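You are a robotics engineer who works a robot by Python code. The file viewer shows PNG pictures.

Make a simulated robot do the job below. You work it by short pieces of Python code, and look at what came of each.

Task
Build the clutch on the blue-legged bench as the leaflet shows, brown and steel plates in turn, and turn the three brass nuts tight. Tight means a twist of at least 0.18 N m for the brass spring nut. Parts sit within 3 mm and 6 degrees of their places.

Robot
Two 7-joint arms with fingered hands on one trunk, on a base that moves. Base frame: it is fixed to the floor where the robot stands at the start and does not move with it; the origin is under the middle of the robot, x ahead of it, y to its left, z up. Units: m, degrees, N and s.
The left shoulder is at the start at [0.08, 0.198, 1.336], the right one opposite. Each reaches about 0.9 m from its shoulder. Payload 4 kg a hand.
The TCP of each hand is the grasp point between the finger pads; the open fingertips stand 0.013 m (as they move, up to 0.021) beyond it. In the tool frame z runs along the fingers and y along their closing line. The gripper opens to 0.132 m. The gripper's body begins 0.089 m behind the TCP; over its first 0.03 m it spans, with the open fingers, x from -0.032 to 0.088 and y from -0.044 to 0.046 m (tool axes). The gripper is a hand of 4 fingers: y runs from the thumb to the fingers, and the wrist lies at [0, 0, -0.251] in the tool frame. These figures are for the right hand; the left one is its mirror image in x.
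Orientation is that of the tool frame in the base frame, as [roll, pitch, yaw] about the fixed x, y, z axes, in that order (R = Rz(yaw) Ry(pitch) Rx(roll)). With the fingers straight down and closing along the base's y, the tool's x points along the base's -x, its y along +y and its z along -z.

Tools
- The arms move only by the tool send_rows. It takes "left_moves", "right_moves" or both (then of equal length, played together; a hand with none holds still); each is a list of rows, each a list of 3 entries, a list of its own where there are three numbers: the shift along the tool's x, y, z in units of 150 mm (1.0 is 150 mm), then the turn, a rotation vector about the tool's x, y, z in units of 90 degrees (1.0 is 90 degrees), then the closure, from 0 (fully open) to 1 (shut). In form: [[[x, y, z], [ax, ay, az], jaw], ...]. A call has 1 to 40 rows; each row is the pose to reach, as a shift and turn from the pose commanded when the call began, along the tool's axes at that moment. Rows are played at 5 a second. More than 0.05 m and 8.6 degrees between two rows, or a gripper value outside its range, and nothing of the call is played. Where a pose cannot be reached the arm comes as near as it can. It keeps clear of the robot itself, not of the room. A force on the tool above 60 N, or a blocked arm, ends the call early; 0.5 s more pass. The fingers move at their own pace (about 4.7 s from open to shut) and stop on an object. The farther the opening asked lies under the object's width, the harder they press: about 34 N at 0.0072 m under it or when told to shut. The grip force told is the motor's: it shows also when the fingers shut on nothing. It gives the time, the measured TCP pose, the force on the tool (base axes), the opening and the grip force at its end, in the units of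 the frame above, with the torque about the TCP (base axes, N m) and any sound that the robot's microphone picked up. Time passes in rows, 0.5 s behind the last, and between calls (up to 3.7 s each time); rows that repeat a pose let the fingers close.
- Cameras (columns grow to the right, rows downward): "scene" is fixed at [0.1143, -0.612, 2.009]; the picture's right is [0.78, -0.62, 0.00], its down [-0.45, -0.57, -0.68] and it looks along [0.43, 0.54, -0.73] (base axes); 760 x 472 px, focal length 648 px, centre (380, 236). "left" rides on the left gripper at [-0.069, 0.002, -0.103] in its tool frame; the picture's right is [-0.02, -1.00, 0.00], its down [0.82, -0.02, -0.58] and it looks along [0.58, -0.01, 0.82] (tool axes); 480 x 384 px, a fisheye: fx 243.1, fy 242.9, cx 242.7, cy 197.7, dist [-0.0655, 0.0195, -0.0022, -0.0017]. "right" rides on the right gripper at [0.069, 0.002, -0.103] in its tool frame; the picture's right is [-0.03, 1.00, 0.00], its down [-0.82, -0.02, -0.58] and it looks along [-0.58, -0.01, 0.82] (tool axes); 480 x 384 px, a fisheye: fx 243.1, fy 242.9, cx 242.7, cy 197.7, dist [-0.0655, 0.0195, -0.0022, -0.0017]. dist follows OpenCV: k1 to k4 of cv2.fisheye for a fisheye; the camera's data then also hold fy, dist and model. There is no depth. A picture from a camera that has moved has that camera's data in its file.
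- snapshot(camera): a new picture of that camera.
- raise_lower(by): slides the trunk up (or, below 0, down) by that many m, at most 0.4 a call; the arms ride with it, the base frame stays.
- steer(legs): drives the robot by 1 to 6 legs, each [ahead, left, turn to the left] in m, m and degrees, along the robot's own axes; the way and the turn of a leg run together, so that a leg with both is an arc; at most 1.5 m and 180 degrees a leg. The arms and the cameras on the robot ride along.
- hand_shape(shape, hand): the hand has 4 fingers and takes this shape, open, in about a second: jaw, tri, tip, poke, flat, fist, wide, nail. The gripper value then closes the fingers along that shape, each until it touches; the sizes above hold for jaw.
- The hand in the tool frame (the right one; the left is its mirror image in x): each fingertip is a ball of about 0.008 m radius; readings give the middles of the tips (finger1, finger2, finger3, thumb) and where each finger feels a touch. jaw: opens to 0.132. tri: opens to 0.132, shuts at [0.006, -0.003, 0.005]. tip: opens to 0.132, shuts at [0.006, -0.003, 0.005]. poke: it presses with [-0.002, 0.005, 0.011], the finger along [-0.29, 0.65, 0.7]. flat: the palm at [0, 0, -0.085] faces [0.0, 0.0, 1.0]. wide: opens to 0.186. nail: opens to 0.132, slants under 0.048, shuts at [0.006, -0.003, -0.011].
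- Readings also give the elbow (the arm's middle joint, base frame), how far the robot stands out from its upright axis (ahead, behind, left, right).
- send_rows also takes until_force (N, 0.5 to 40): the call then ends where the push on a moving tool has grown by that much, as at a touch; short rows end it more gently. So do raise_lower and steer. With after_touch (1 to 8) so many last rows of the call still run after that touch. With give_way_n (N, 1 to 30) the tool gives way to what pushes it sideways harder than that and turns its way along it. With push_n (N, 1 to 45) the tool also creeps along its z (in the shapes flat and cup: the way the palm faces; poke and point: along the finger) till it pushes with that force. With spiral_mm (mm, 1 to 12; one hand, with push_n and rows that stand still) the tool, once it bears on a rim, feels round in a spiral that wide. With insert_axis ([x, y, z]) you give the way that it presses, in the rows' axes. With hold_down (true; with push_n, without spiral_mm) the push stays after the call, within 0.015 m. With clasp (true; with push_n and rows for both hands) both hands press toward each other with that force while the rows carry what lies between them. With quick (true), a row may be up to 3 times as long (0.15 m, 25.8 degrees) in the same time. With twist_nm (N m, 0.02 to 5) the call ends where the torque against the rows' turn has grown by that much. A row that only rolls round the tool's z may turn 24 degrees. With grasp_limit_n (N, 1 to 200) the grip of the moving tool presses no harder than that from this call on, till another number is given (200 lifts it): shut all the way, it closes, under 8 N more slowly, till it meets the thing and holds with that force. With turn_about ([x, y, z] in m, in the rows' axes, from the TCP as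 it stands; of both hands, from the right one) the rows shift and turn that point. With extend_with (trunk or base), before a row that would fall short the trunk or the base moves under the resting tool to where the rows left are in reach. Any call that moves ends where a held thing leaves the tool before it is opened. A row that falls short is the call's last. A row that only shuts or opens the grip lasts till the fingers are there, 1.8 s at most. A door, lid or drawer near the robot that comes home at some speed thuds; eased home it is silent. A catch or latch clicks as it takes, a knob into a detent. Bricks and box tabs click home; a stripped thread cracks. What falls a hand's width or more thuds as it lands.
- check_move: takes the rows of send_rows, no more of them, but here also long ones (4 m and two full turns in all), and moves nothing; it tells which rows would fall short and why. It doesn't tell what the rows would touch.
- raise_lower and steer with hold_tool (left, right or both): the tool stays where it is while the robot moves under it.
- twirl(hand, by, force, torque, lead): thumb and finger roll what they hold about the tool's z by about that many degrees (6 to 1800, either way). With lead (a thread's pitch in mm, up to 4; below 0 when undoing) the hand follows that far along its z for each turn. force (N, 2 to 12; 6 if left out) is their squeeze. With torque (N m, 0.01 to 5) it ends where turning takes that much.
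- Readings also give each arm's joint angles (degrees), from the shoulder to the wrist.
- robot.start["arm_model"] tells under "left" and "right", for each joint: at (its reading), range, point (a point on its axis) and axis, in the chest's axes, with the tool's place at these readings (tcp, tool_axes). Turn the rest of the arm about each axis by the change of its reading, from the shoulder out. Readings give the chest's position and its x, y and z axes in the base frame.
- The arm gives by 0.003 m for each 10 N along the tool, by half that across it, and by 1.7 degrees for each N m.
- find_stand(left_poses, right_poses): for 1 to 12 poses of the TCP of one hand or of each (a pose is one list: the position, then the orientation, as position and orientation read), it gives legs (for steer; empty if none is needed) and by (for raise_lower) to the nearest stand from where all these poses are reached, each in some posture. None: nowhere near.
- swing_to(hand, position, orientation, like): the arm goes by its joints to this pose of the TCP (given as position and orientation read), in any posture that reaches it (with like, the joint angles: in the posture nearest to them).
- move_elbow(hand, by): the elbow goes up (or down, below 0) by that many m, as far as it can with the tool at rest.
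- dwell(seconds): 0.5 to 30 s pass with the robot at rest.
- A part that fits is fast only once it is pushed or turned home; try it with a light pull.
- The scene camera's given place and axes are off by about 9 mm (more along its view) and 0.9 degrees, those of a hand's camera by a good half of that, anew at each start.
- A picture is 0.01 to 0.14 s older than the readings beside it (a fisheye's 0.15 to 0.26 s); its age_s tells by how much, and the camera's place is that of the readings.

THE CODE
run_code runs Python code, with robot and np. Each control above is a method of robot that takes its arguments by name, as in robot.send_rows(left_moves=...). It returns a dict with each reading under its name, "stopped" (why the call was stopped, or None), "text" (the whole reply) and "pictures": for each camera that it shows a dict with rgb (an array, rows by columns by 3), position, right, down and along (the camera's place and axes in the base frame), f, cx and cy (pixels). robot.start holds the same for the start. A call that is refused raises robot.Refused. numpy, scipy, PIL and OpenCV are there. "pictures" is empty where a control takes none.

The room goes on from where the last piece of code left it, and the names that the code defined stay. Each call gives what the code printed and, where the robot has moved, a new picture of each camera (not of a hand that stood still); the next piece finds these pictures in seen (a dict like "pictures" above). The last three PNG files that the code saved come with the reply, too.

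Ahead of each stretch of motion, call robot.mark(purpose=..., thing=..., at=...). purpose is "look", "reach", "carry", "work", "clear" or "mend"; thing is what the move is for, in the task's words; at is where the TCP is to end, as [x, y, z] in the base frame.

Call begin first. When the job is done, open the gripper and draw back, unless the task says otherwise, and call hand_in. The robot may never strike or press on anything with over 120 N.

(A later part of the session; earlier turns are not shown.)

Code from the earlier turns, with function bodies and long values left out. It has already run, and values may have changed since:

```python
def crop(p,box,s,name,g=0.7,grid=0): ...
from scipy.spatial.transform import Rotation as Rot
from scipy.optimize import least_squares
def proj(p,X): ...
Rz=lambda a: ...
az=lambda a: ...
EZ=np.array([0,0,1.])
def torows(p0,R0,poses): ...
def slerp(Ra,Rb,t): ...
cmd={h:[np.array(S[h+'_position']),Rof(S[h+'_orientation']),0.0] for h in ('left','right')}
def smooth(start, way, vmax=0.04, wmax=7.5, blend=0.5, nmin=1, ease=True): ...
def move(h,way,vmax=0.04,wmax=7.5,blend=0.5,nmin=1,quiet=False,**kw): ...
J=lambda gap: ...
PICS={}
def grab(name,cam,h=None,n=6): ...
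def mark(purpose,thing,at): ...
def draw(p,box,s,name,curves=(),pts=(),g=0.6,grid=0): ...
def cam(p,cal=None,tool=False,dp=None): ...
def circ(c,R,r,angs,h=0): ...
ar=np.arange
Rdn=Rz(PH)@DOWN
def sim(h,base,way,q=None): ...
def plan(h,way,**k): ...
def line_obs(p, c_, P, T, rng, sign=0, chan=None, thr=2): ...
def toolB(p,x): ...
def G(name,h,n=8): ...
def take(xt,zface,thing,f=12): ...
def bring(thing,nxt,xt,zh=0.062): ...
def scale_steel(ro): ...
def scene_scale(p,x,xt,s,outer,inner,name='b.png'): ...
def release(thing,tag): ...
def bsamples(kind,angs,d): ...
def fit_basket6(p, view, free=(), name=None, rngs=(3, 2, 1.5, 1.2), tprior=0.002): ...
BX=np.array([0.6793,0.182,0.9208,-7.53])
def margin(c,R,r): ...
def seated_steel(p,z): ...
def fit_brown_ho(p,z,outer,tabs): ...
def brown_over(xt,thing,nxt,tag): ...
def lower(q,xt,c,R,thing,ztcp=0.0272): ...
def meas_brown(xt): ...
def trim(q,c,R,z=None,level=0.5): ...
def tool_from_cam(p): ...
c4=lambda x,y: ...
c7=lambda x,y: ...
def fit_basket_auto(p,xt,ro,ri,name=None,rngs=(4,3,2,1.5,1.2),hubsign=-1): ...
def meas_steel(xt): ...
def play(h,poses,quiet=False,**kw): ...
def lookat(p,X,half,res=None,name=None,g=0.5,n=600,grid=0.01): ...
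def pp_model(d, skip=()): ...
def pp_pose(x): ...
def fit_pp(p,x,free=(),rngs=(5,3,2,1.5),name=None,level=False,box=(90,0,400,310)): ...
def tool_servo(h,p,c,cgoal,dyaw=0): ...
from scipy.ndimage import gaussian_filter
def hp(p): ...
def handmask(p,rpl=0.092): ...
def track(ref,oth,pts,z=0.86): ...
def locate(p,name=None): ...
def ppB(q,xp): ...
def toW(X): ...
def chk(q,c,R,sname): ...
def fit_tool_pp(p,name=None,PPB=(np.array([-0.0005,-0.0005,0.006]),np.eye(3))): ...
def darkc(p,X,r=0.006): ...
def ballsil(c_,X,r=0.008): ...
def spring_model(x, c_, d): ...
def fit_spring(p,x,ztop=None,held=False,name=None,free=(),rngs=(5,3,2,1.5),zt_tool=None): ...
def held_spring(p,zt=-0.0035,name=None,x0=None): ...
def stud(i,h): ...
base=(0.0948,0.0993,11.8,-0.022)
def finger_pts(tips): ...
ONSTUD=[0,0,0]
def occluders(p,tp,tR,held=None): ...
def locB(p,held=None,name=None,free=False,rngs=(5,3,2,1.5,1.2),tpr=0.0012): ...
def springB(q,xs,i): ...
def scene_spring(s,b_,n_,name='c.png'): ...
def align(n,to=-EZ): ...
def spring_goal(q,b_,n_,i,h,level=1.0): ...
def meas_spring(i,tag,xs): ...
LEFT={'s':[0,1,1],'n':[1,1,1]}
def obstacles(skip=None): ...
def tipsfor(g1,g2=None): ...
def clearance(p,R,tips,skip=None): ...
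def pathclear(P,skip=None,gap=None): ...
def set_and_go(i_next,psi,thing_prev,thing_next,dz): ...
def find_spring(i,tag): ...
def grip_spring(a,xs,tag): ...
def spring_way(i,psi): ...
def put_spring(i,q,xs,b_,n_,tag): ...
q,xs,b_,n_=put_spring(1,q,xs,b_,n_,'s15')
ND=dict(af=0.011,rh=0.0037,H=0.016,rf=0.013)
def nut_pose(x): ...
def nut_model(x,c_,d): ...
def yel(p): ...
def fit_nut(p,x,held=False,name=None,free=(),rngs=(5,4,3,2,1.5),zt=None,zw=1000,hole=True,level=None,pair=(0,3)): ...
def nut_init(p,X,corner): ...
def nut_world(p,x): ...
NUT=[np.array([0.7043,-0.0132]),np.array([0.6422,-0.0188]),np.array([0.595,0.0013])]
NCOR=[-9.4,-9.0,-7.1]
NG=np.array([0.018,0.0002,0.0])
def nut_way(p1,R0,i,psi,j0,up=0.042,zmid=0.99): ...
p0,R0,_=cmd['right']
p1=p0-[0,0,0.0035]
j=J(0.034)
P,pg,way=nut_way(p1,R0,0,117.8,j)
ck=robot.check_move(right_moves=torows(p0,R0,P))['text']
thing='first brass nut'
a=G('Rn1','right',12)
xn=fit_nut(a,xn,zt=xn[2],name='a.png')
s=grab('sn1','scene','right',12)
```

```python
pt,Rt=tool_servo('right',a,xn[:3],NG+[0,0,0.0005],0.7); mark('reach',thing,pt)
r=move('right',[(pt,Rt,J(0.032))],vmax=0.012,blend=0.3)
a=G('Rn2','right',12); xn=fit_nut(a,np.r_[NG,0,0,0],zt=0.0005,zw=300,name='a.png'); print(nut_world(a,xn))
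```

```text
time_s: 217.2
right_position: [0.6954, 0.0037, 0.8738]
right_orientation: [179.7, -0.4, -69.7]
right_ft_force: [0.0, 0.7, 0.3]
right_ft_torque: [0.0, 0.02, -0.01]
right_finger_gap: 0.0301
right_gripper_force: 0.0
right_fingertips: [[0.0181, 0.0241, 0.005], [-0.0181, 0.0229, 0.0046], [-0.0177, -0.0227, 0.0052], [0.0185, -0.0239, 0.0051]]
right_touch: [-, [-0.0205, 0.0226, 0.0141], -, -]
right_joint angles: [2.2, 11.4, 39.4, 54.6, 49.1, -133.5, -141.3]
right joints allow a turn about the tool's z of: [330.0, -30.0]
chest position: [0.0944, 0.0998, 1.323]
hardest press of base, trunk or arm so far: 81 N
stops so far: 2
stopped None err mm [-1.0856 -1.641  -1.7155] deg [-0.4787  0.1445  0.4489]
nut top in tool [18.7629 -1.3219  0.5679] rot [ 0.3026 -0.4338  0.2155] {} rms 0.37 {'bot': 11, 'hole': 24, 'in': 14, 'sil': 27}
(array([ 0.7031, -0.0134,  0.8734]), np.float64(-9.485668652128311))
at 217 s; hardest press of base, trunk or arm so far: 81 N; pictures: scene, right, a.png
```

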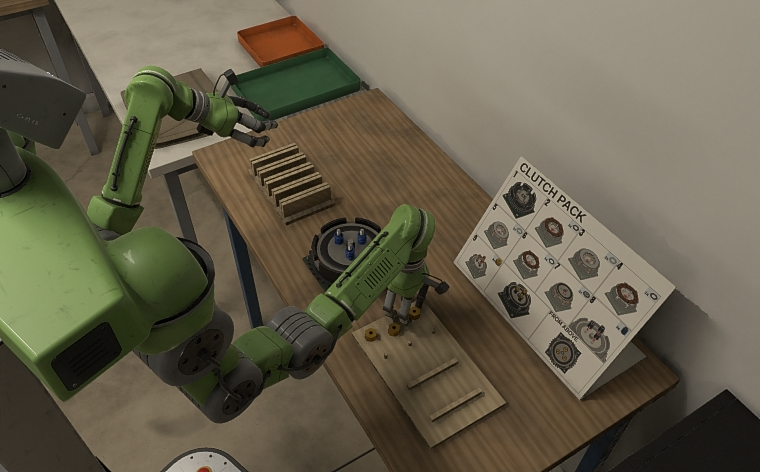

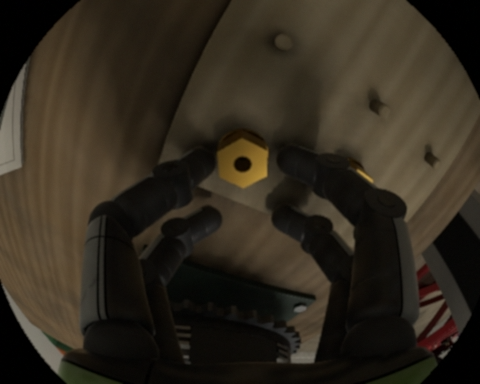

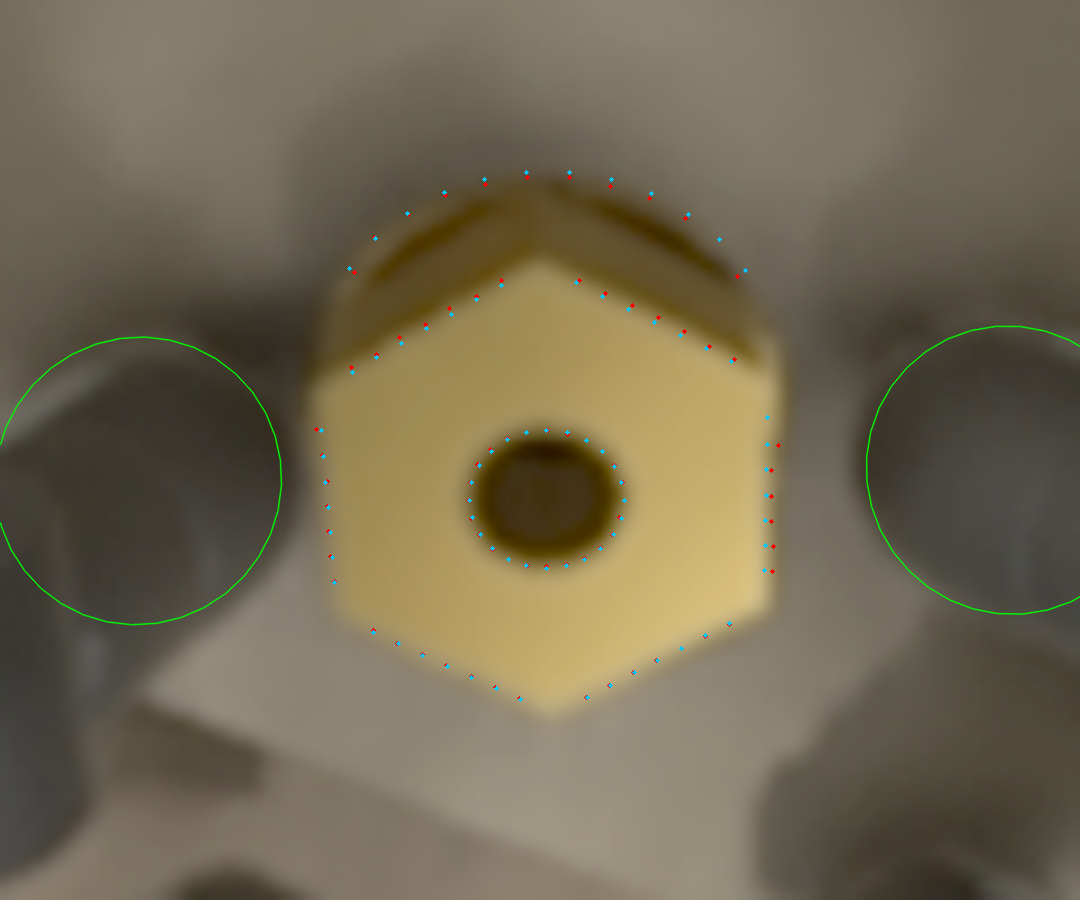

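```python
pt,Rt=tool_servo('right',a,xn[:3],np.r_[0.018,0,xn[2]+0.0003])
r=play('right',[(pt,Rt,J(0.030)),(pt,Rt,1.0)],grasp_limit_n=12)
a=G('Rn3','right',12); xn=fit_nut(a,np.r_[NG,0,0,0],zt=0.0,zw=300,held=True,name='a.png'); print(nut_world(a,xn))
_=fit_nut(a,xn,zt=0.0,zw=300,held=False)
LEFT['n'][0]=0
def nut_carry(i,psi,h=0.053):
    Rt=Rz(psi)@Rdn; pt=stud(i,h)-Rt@np.array([0.018,0,0.014])+[0,0,0.0015]; p0,R0,_=cmd['right']; mid=(p0+pt)/2; mid[2]=0.992
    return [(p0+[0,0,0.05],R0,1.0),(mid,slerp(R0,Rt,0.6),1.0),(pt+[0,-0.012,0.008],Rt,1.0),(pt,Rt,1.0)]
for psi in(150,165):
    way=nut_carry(1,psi); sim('right',(0.0944,0.0998,11.8,-0.012),[(w[0],w[1]) for w in way]); P=plan('right',way,vmax=0.03,blend=0.7); print(len(P),pathclear(P[1:],gap=(0.02,0)),robot.check_move(right_moves=torows(*cmd['right'][:2],P))['text'])
for p_,R_,_ in P: print(p_+R_@np.array([0.018,0,0.014]),clearance(p_,R_,tipsfor(0.02,0)))
```

```text
time_s: 219.6
right_position: [0.6984, 0.002, 0.8744]
right_orientation: [179.7, -0.3, -69.7]
right_ft_force: [0.4, 0.1, 0.7]
right_ft_torque: [0.06, 0.0, -0.02]
right_finger_gap: 0.0129
right_gripper_force: 5.4
right_fingertips: [[0.0179, 0.018, 0.0047], [-0.0184, 0.0058, 0.0035], [-0.0179, -0.005, 0.0055], [0.0189, -0.0166, 0.0056]]
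right_touch: [[0.0178, 0.0117, 0.0055], -, -, [0.0185, -0.0112, 0.0058]]
right_joint angles: [2.3, 11.9, 39.1, 54.3, 48.9, -133.3, -141.6]
right joints allow a turn about the tool's z of: [330.0, -30.0]
chest position: [0.0946, 0.0998, 1.3229]
hardest press of base, trunk or arm so far: 81 N
stops so far: 2
stopped None err mm [ 0.412  -3.0723 -1.4155] deg [-0.3847  0.1788  0.4492]
nut top in tool [17.9035  1.1425  0.1536] rot [-0.5073 -3.4097 -0.1773] {} rms 0.46 {'bot': 12, 'hole': 24, 'in': 14, 'sil': 28}
(array([ 0.7035, -0.0152,  0.8743]), np.float64(-9.910536014333786))
nut top in tool [17.5399  1.1176  0.7017] rot [ 0.2981 -0.3493 -1.0431] {} rms 0.55 {'bot': 12, 'hole': 24, 'in': 14, 'sil': 25}
    [   2.   11.   48.   51.   56. -143. -134.] 0.0 [ 0.4039 -0.0451  1.1037]
    [ -11.   14.   59.   43.   66. -155. -131.] 0.0 [0.4066 0.0022 1.1448]
    [ -21.   22.   52.   41.   64. -153. -136.] 0.0 [0.4082 0.0494 1.1545]
    [ -22.   24.   48.   42.   62. -150. -137.] 0.0 [0.4099 0.0559 1.1519]
13 (np.float64(13.0), 'stud2') every row is in reach
right fingertips at the last pose, as now bent (base frame): [[0.656, 0.193, 0.983], [0.634, 0.225, 0.984], [0.641, 0.233, 0.983], [0.678, 0.221, 0.983]]
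    [   2.   11.   48.   51.   56. -143. -134.] 0.0 [ 0.4039 -0.0451  1.1037]
    [ -10.   13.   58.   44.   68. -157. -139.] 0.0 [0.4061 0.0013 1.1418]
    [ -21.   21.   50.   44.   67. -156. -148.] 0.0 [0.4069 0.0475 1.1484]
    [ -22.   23.   46.   45.   65. -153. -149.] 0.0 [0.4086 0.054  1.1452]
13 (np.float64(13.1), 'stud1') every row is in reach
right fingertips at the last pose, as now bent (base frame): [[0.66, 0.191, 0.983], [0.631, 0.216, 0.984], [0.635, 0.226, 0.983], [0.674, 0.223, 0.983]]
[ 0.7041 -0.0119  0.8669] (np.float64(9.9), 'tray')
[ 0.704  -0.0115  0.8816] (np.float64(24.6), 'tray')
[ 0.7031 -0.0049  0.9024] (np.float64(41.1), 'n1')
[0.7011 0.0101 0.9229] (np.float64(36.2), 'basket')
[0.6978 0.033  0.9389] (np.float64(20.8), 'basket')
[0.6942 0.058  0.9538] (np.float64(18.3), 'basket')
[0.6903 0.0836 0.967 ] (np.float64(30.7), 'stud2')
[0.6855 0.1106 0.9758] (np.float64(14.5), 'stud2')
[0.6801 0.1389 0.9801] (np.float64(14.1), 'stud2')
[0.6743 0.1678 0.9811] (np.float64(14.6), 'stud2')
[0.6702 0.1915 0.9795] (np.float64(13.5), 'stud1')
[0.6681 0.2054 0.9773] (np.float64(13.1), 'stud1')
[0.6678 0.2097 0.9753] (np.float64(13.6), 'stud1')
at 220 s; hardest press of base, trunk or arm so far: 81 N; pictures: scene, right, a.png
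```

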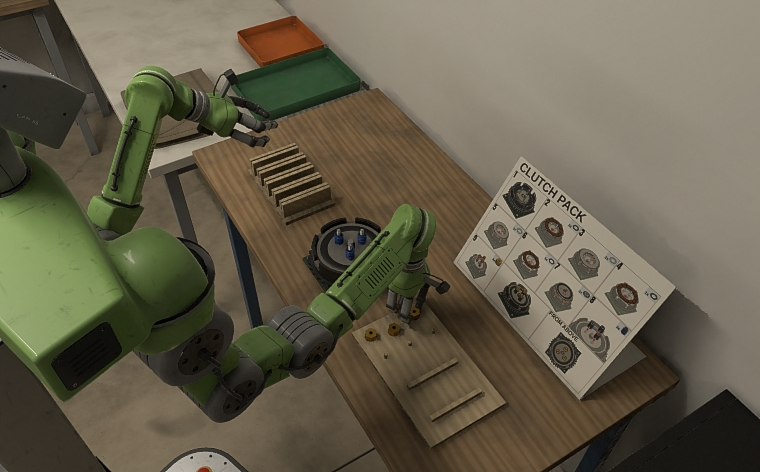

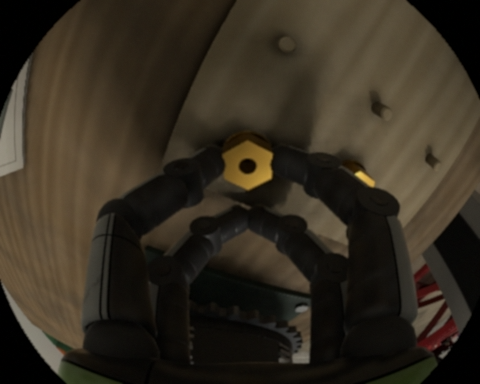

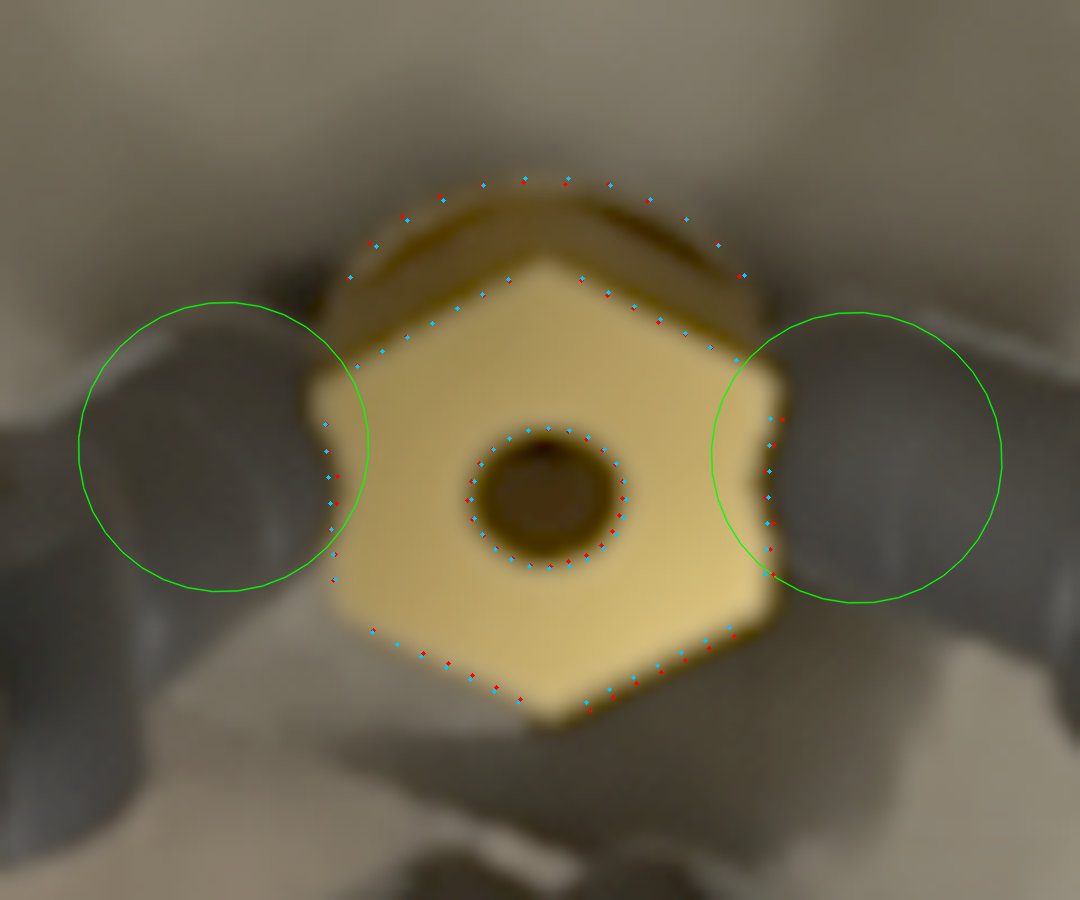

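```python
y=fit_nut(PICS['Rn2'],np.r_[0.0187,-0.0013,0,0,0,0],zt=0.0,free=('af','rh','rf'))
way=nut_carry(1,165); mark('carry',thing,way[-1][0]-[0,0,0.008])
p0,R0,_=cmd['right']
r=move('right',[(p0+[0,0,0.02],R0,1.0)],vmax=0.01,blend=0.3)
a=G('Rn4','right',12); xn=fit_nut(a,xn,zt=0.0,zw=300,held=True,name='a.png')
```

```text
nut top in tool [19.1612 -1.2969 -0.0063] rot [ 0.3093 -0.3896  0.3741] {'af': np.float64(11.56), 'rh': np.float64(4.03), 'rf': np.float64(13.18)} rms 0.25 {'bot': 12, 'hole': 24, 'in': 14, 'sil': 27}
time_s: 221.0
right_position: [0.6979, 0.0034, 0.8941]
right_orientation: [179.7, -0.3, -69.7]
right_ft_force: [0.2, 0.9, -0.4]
right_ft_torque: [0.04, 0.0, 0.01]
right_finger_gap: 0.0129
right_gripper_force: 5.4
right_fingertips: [[0.0179, 0.018, 0.0047], [-0.0174, 0.0072, 0.0047], [-0.0179, -0.005, 0.0055], [0.0189, -0.0166, 0.0056]]
right_touch: [[0.0175, 0.0115, 0.0049], -, -, [0.0184, -0.0112, 0.0049]]
right_joint angles: [2.2, 11.3, 42.7, 53.6, 51.9, -137.5, -138.6]
right joints allow a turn about the tool's z of: [320.0, -40.0]
chest position: [0.0947, 0.0998, 1.323]
hardest press of base, trunk or arm so far: 81 N
stops so far: 2
stopped None err mm [-0.088  -1.6723 -1.7155] deg [-0.3847  0.1788  0.4492]
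nut top in tool [17.6971  1.2226  0.8195] rot [-0.7757 -1.7256 -1.5629] {} rms 0.32 {'bot': 11, 'hole': 24, 'in': 14, 'sil': 28}
at 221 s; hardest press of base, trunk or arm so far: 81 N; pictures: scene, right, a.png
```

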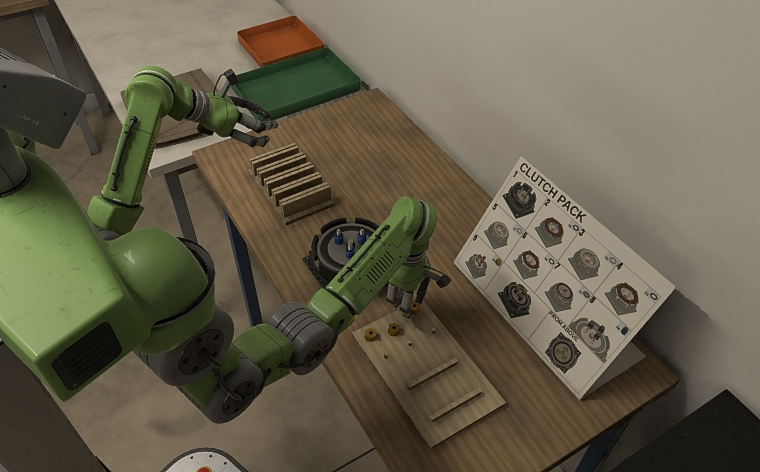

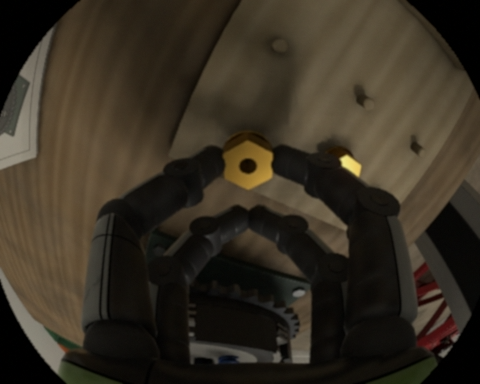

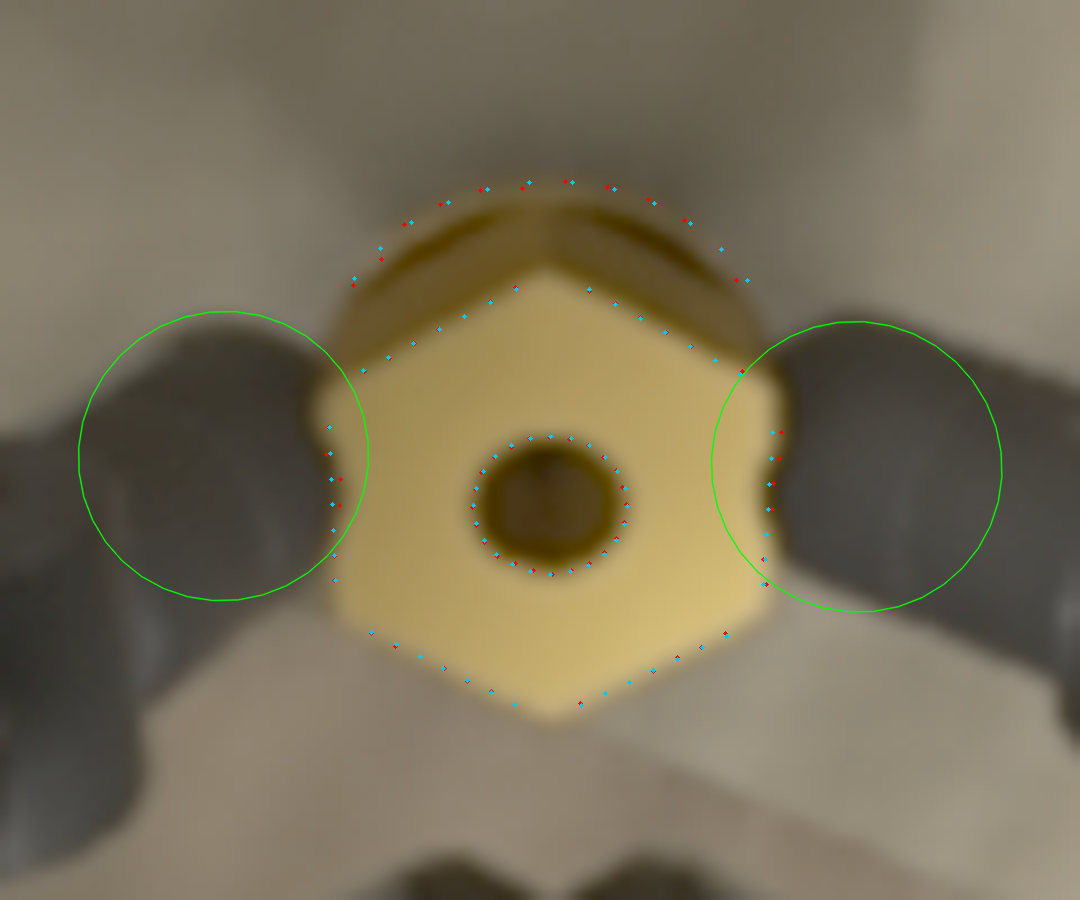

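```python
ND.update(af=0.01156,rh=0.00403,rf=0.0132)
way[0]=(way[0][0]+[0,0.005,0.005],way[0][1],1.0); way[1][0][2]=0.996
r=move('right',way,vmax=0.03,blend=0.7)
HN=[(0.018,0,z,0.0155) for z in(0.0,0.007,0.014)]
def nutB(q,xn,i):
    tp,tR=toolB(q,BX); c,R=nut_pose(xn); n=-tR@R[:,2]; t=tp+tR@c; b=t+n*ND['H']; R=tR@R
    print('nut bottom from stud top',(b-az(120*i)*0.03-EZ*0.047)*1e3,'top',(t-az(120*i)*0.03)*1e3,'lean',np.degrees(n[:2]),'corner az %.1f'%(np.degrees(np.arctan2(R[1,0],R[0,0]))%60)); return b,n
def meas_nut(i,tag,xn,held=True,zt=0.0,zw=300,**k):
    a=G('R'+tag,'right',12); xn=fit_nut(a,xn,zt=zt,zw=zw,held=held,name='a.png',**k); q=locB(a,HN,'b.png'); b_,n_=nutB(q,xn,i); return q,xn,b_,n_
q,xn,b_,n_=meas_nut(1,'n5',xn)
s=grab('sn5','scene','right',12); crop(s,(315,195,385,265),14,'c.png',0.55)
```

```text
time_s: 224.5
right_position: [0.6495, 0.2137, 0.9869]
right_orientation: [179.9, -0.1, -21.8]
right_ft_force: [1.1, 0.1, -0.5]
right_ft_torque: [0.0, 0.01, -0.04]
right_finger_gap: 0.0128
right_gripper_force: 5.3
right_fingertips: [[0.0179, 0.018, 0.0047], [-0.0174, 0.0064, 0.0048], [-0.0179, -0.005, 0.0055], [0.0189, -0.0166, 0.0056]]
right_touch: [[0.0181, 0.0116, 0.0049], -, -, [0.019, -0.0116, 0.0047]]
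right_joint angles: [-21.8, 22.2, 48.1, 44.3, 64.2, -153.0, -150.2]
right joints allow a turn about the tool's z of: [340.0, -30.0]
chest position: [0.0958, 0.0997, 1.3245]
hardest press of base, trunk or arm so far: 81 N
stops so far: 2
stopped None err mm [-1.6743 -2.8381 -2.4   ] deg [-0.1302 -0.0552  0.4499]
nut top in tool [19.1683  1.1741 -2.2379] rot [-4.6539  2.4946  0.1698] {} rms 0.45 {'bot': 7, 'hole': 21, 'in': 14, 'sil': 16}
tool corr [ 1.0923  1.6407 -0.27  ] [-0.029   0.0668  0.0021] [] rms 0.21 {'r1': 47, 'r2': 45, 'tin': 44, 'tout': 39} | vs cmd [-0.582  -1.1973 -2.67  ] [-0.159   0.0117  0.4521]
nut bottom from stud top [ 0.7704 -3.8346  7.1503] top [ 0.458  -2.5454 68.0873] lean [ 1.2787 -5.2763] corner az 46.0
at 225 s; hardest press of base, trunk or arm so far: 81 N; pictures: scene, right, a.png, b.png, c.png
```

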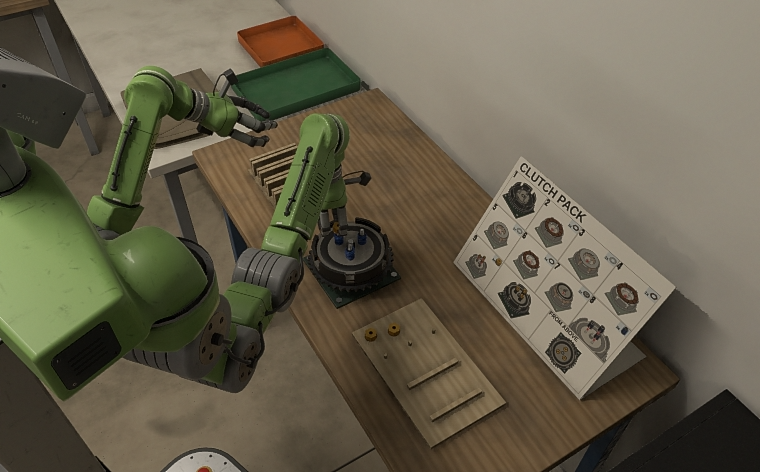

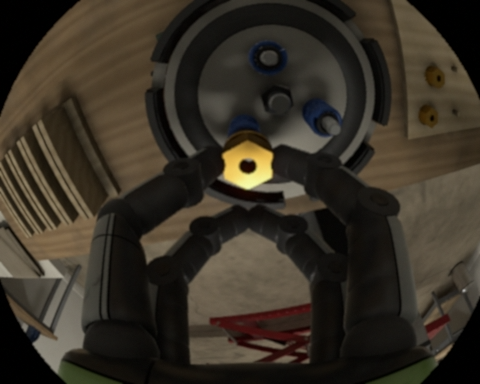

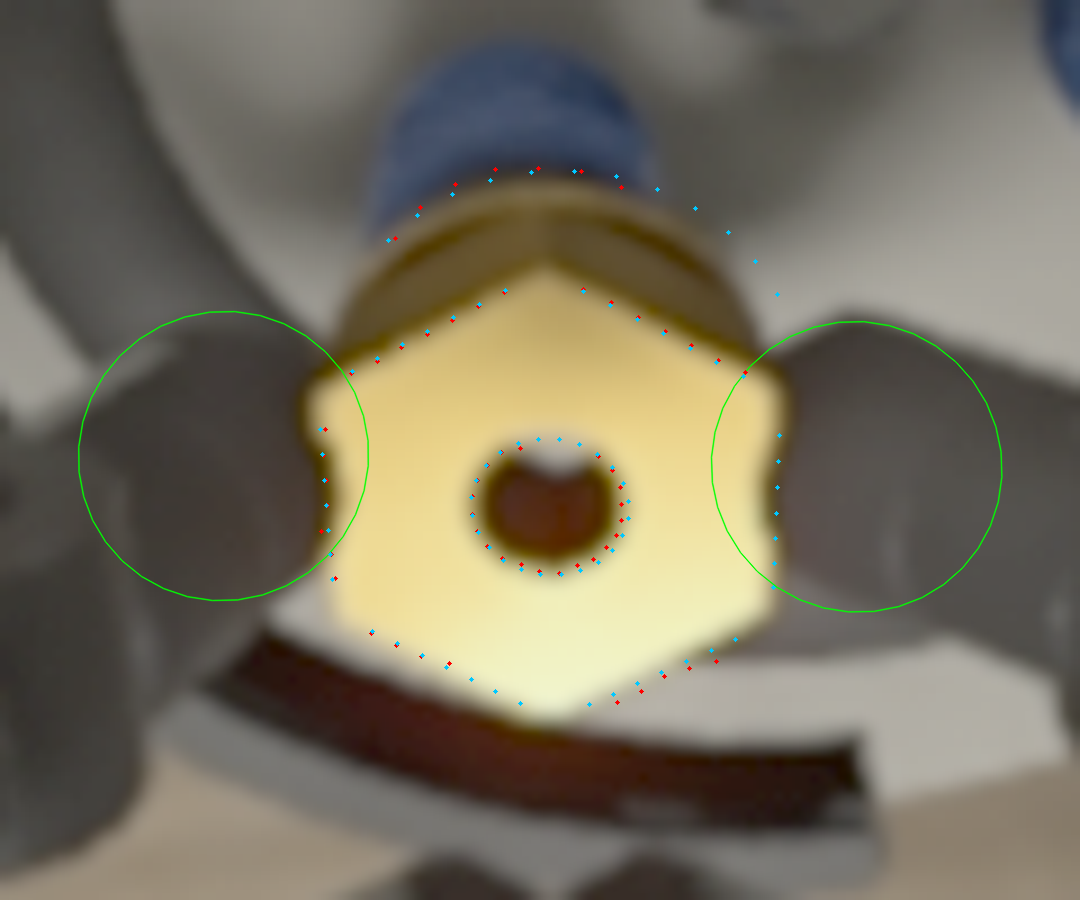

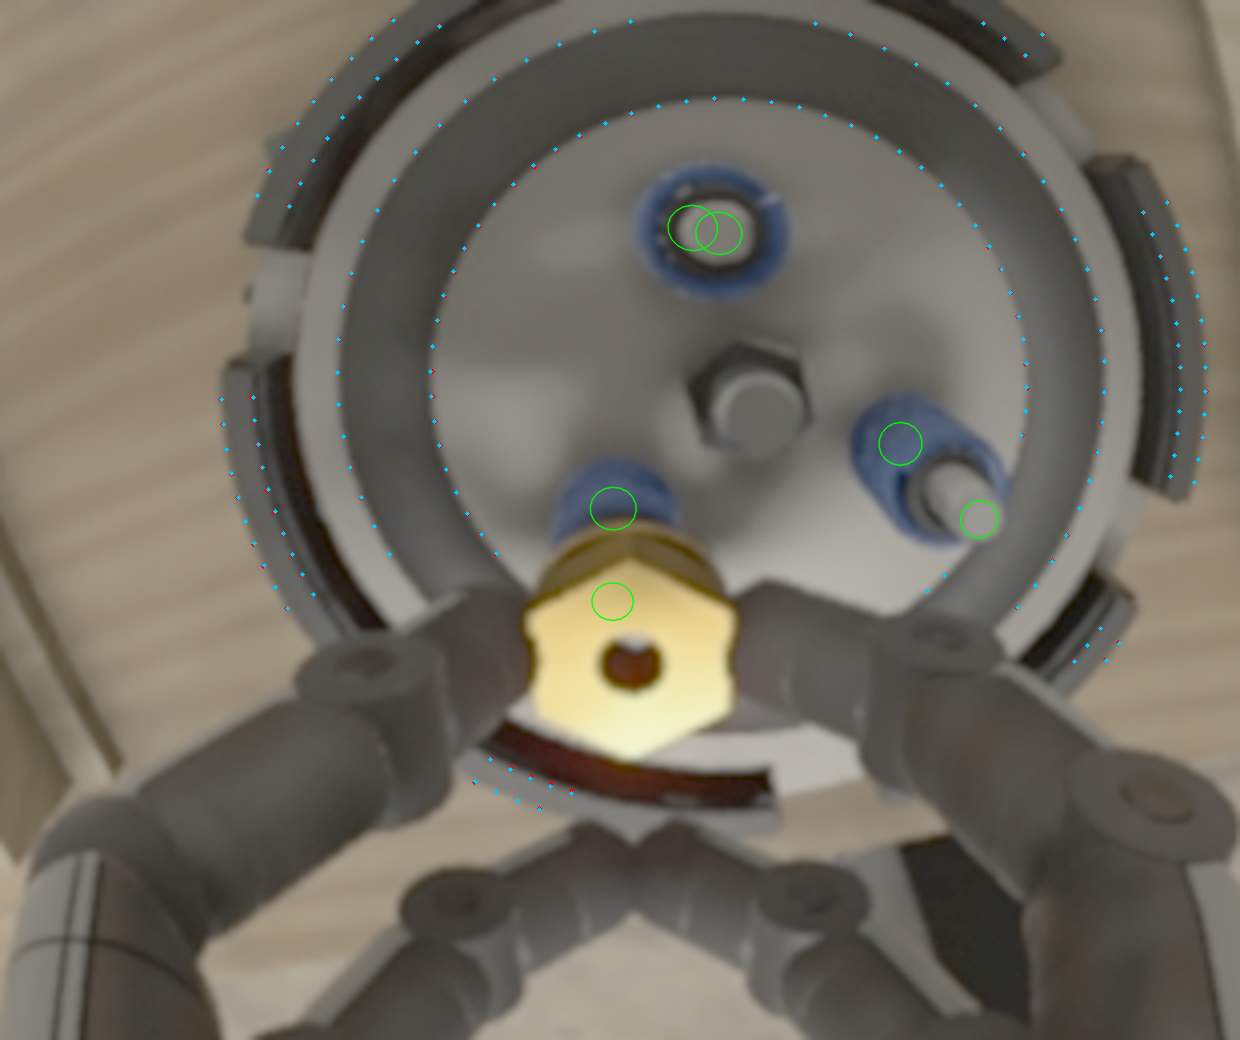

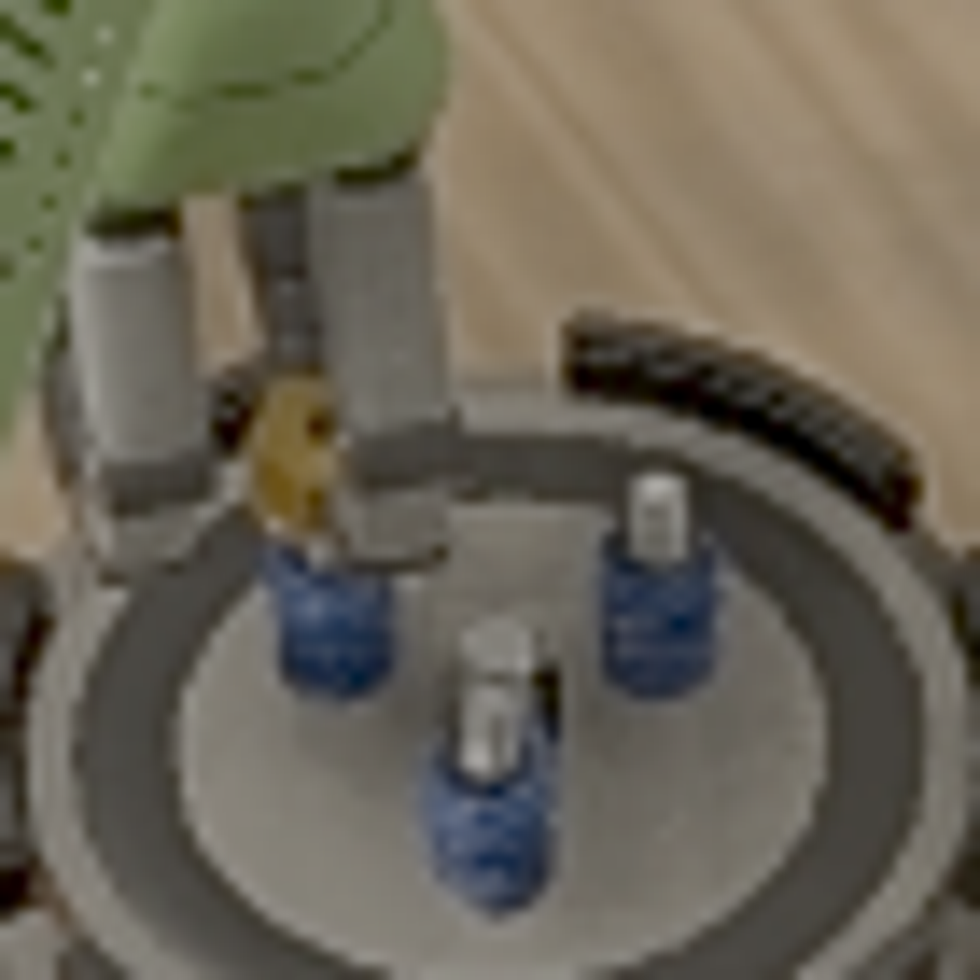

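```python
xn=fit_nut(PICS['Rn4'],np.r_[0.018,0.0012,0,0,0,0],zt=0.0,held=True)
xn[3:5]*=0.5
b_,n_=nutB(q,xn,1)
def look_nut(i,tag,xn):
    a=G('R'+tag,'right',12); q=locB(a,HN,'b.png'); b_,n_=nutB(q,xn,i); c_=cam(a,tool=True); c,R=nut_pose(xn)
    draw(a,(185,105,305,205),9,'a.png',curves=[proj(c_,circ(c,R,ND['af']/0.866,ar(0,361,60))),proj(c_,circ(c,R,ND['rh'],ar(0,361,15))),proj(c_,circ(c,R,ND['rf'],ar(110,251,10),-ND['H']))],g=0.55)
    return q,b_,n_
pt,Rt=spring_goal(q,b_,n_,1,0.0485,level=0.5)
r=move('right',[(pt,Rt,1.0)],vmax=0.01,blend=0.2,nmin=2)
q,b_,n_=look_nut(1,'n6',xn)
```

```text
nut top in tool [17.9981  1.2436  0.2189] rot [-0.0108 -0.0294 -1.7091] {} rms 0.32 {'bot': 12, 'hole': 24, 'in': 14, 'sil': 28}
nut bottom from stud top [-0.6942 -2.3704  4.6298] top [-0.6928 -2.3311 65.6297] lean [-0.0057 -0.1607] corner az 44.0
time_s: 225.3
right_position: [0.6516, 0.2158, 0.9855]
right_orientation: [179.9, -0.1, -21.8]
right_ft_force: [0.6, -0.4, -1.0]
right_ft_torque: [-0.01, 0.04, -0.01]
right_finger_gap: 0.0128
right_gripper_force: 5.7
right_fingertips: [[0.0179, 0.018, 0.0047], [-0.0174, 0.0064, 0.0048], [-0.0179, -0.005, 0.0055], [0.0189, -0.0166, 0.0056]]
right_touch: [[0.0179, 0.0126, 0.0046], -, -, [0.0199, -0.0106, 0.0055]]
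right_joint angles: [-21.9, 22.6, 47.3, 44.4, 63.7, -152.4, -150.5]
right joints allow a turn about the tool's z of: [340.0, -30.0]
chest position: [0.0959, 0.0997, 1.3244]
hardest press of base, trunk or arm so far: 81 N
stops so far: 2
stopped None err mm [-0.5881 -2.9781 -0.6837] deg [-0.2094 -0.0415  0.4499]
tool corr [-0.1143  0.5099 -0.5619] [-0.0253  0.0803  0.0021] [] rms 0.20 {'r1': 45, 'r2': 46, 'tin': 41, 'tout': 38} | vs cmd [-0.7024 -2.4682 -1.2457] [-0.2344  0.0389  0.4522]
nut bottom from stud top [ 0.0611 -1.2921  2.9335] top [ 0.0659 -1.2533 63.9334] lean [-0.0197 -0.1588] corner az 44.0
at 225 s; hardest press of base, trunk or arm so far: 81 N; pictures: scene, b.png, a.png
```

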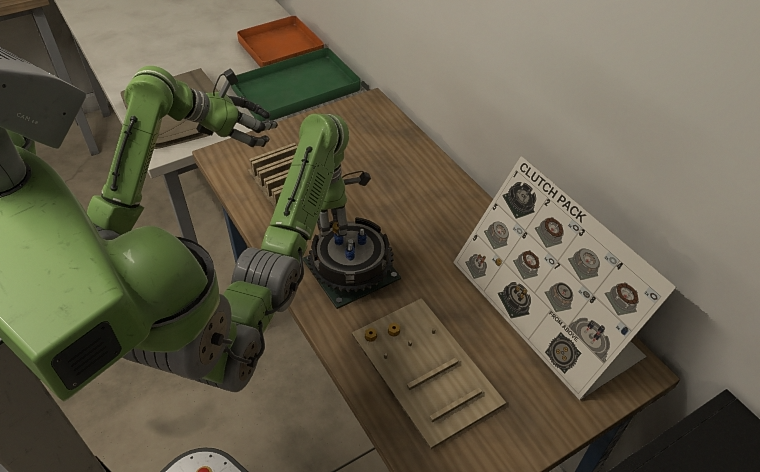

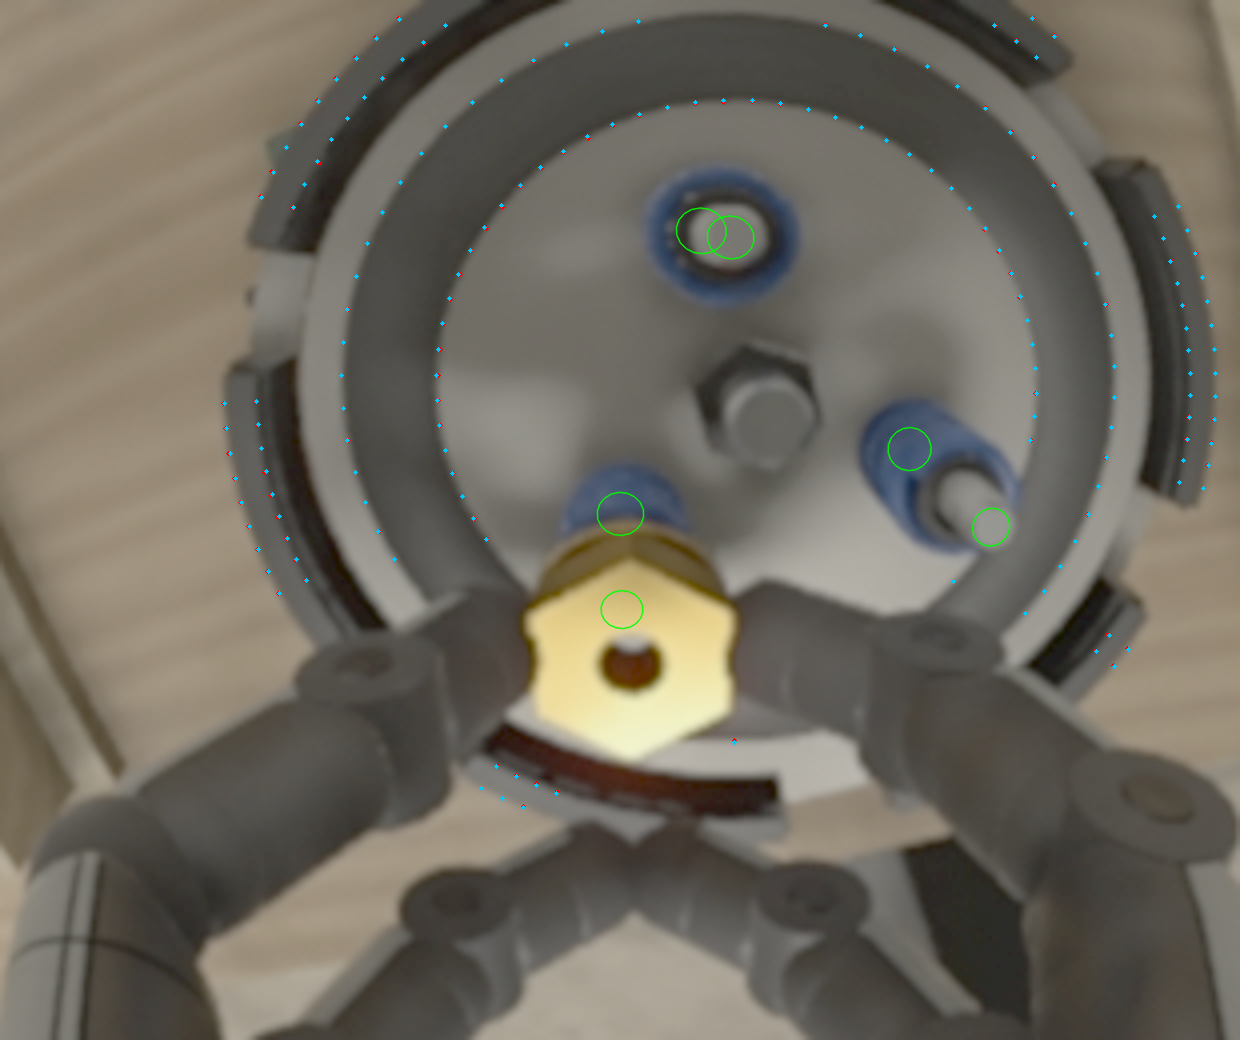

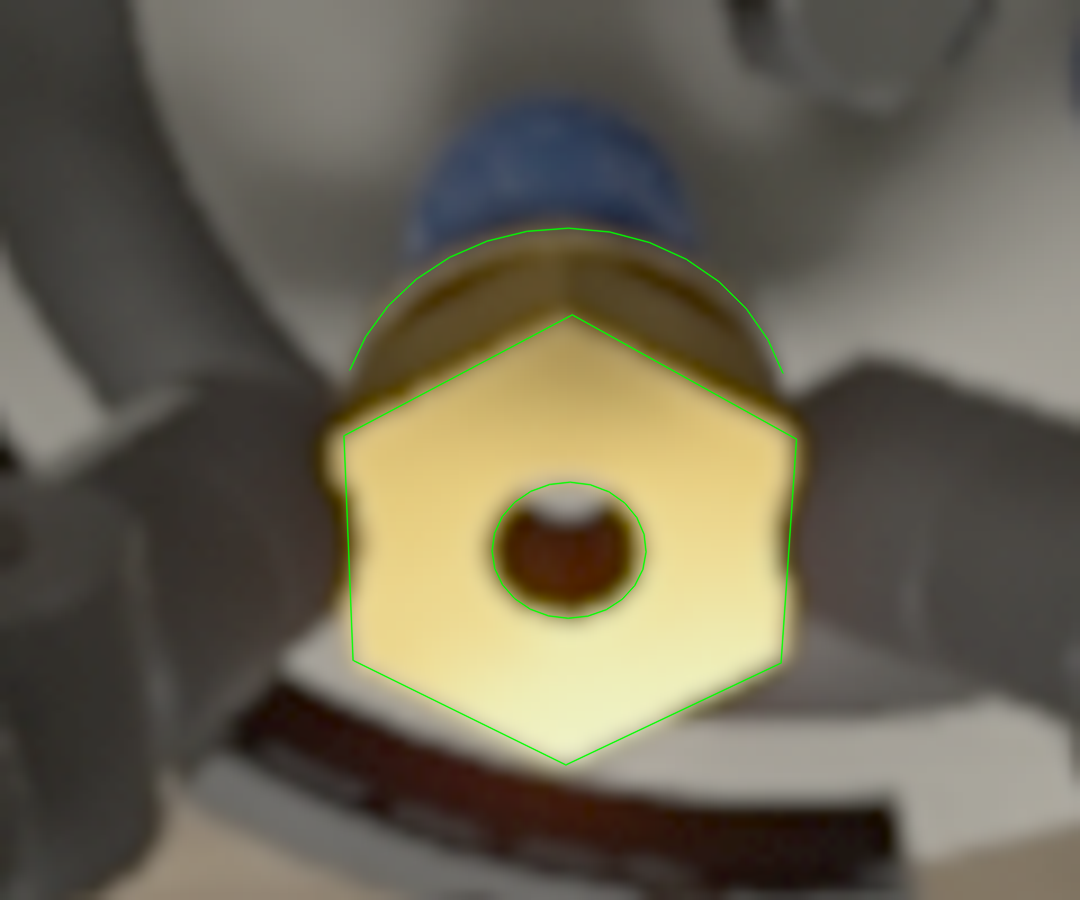

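```python
P=[(*spring_goal(q,b_,n_,1,h,level=0),1.0) for h in(0.0485,0.047,0.0455,0.044,0.0425,0.041)]
r=play('right',P,until_force=2.5)
q,b_,n_=look_nut(1,'n7',xn)
```

```text
time_s: 227.3
right_position: [0.6514, 0.2169, 0.9768]
right_orientation: [179.9, -0.1, -21.8]
right_ft_force: [1.3, -1.9, -0.3]
right_ft_torque: [-0.01, 0.03, -0.01]
right_finger_gap: 0.0113
right_gripper_force: 8.1
right_fingertips: [[0.0174, 0.0197, 0.005], [-0.0174, 0.0064, 0.0048], [-0.0179, -0.005, 0.0055], [0.0192, -0.0147, 0.0048]]
right_touch: [[0.0184, 0.0128, 0.0046], -, -, [0.0188, -0.0107, 0.0049]]
right_joint angles: [-22.1, 22.9, 45.3, 45.5, 62.2, -150.7, -151.8]
right joints allow a turn about the tool's z of: [340.0, -30.0]
chest position: [0.0961, 0.0993, 1.3244]
hardest press of base, trunk or arm so far: 81 N
stops so far: 2
stopped in row 6 (right hand): the force on the tool changed by as much as was asked; the commanded pose now lies on the row's line, as far along as the tool got
stopped stopped in row 6 (right hand): the force on the tool changed by as much as was asked; the commanded pose now lies on the row's line, as far along as the tool got err mm [-0.9133 -3.2027 -0.4557] deg [-0.2094 -0.0415  0.4499]
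tool corr [ 0.3709  1.2144 -0.2304] [-0.0331  0.0759  0.0022] [] rms 0.19 {'r1': 45, 'r2': 46, 'tin': 39, 'tout': 35} | vs cmd [ 0.3709  1.2144 -0.2304] [-0.0331  0.0759  0.0022]
nut bottom from stud top [ 0.1087  0.5326 -5.4327] top [ 0.1122  0.5731 55.5673] lean [-0.0142 -0.1659] corner az 44.0
at 227 s; hardest press of base, trunk or arm so far: 81 N; pictures: scene, right, b.png, a.png
```

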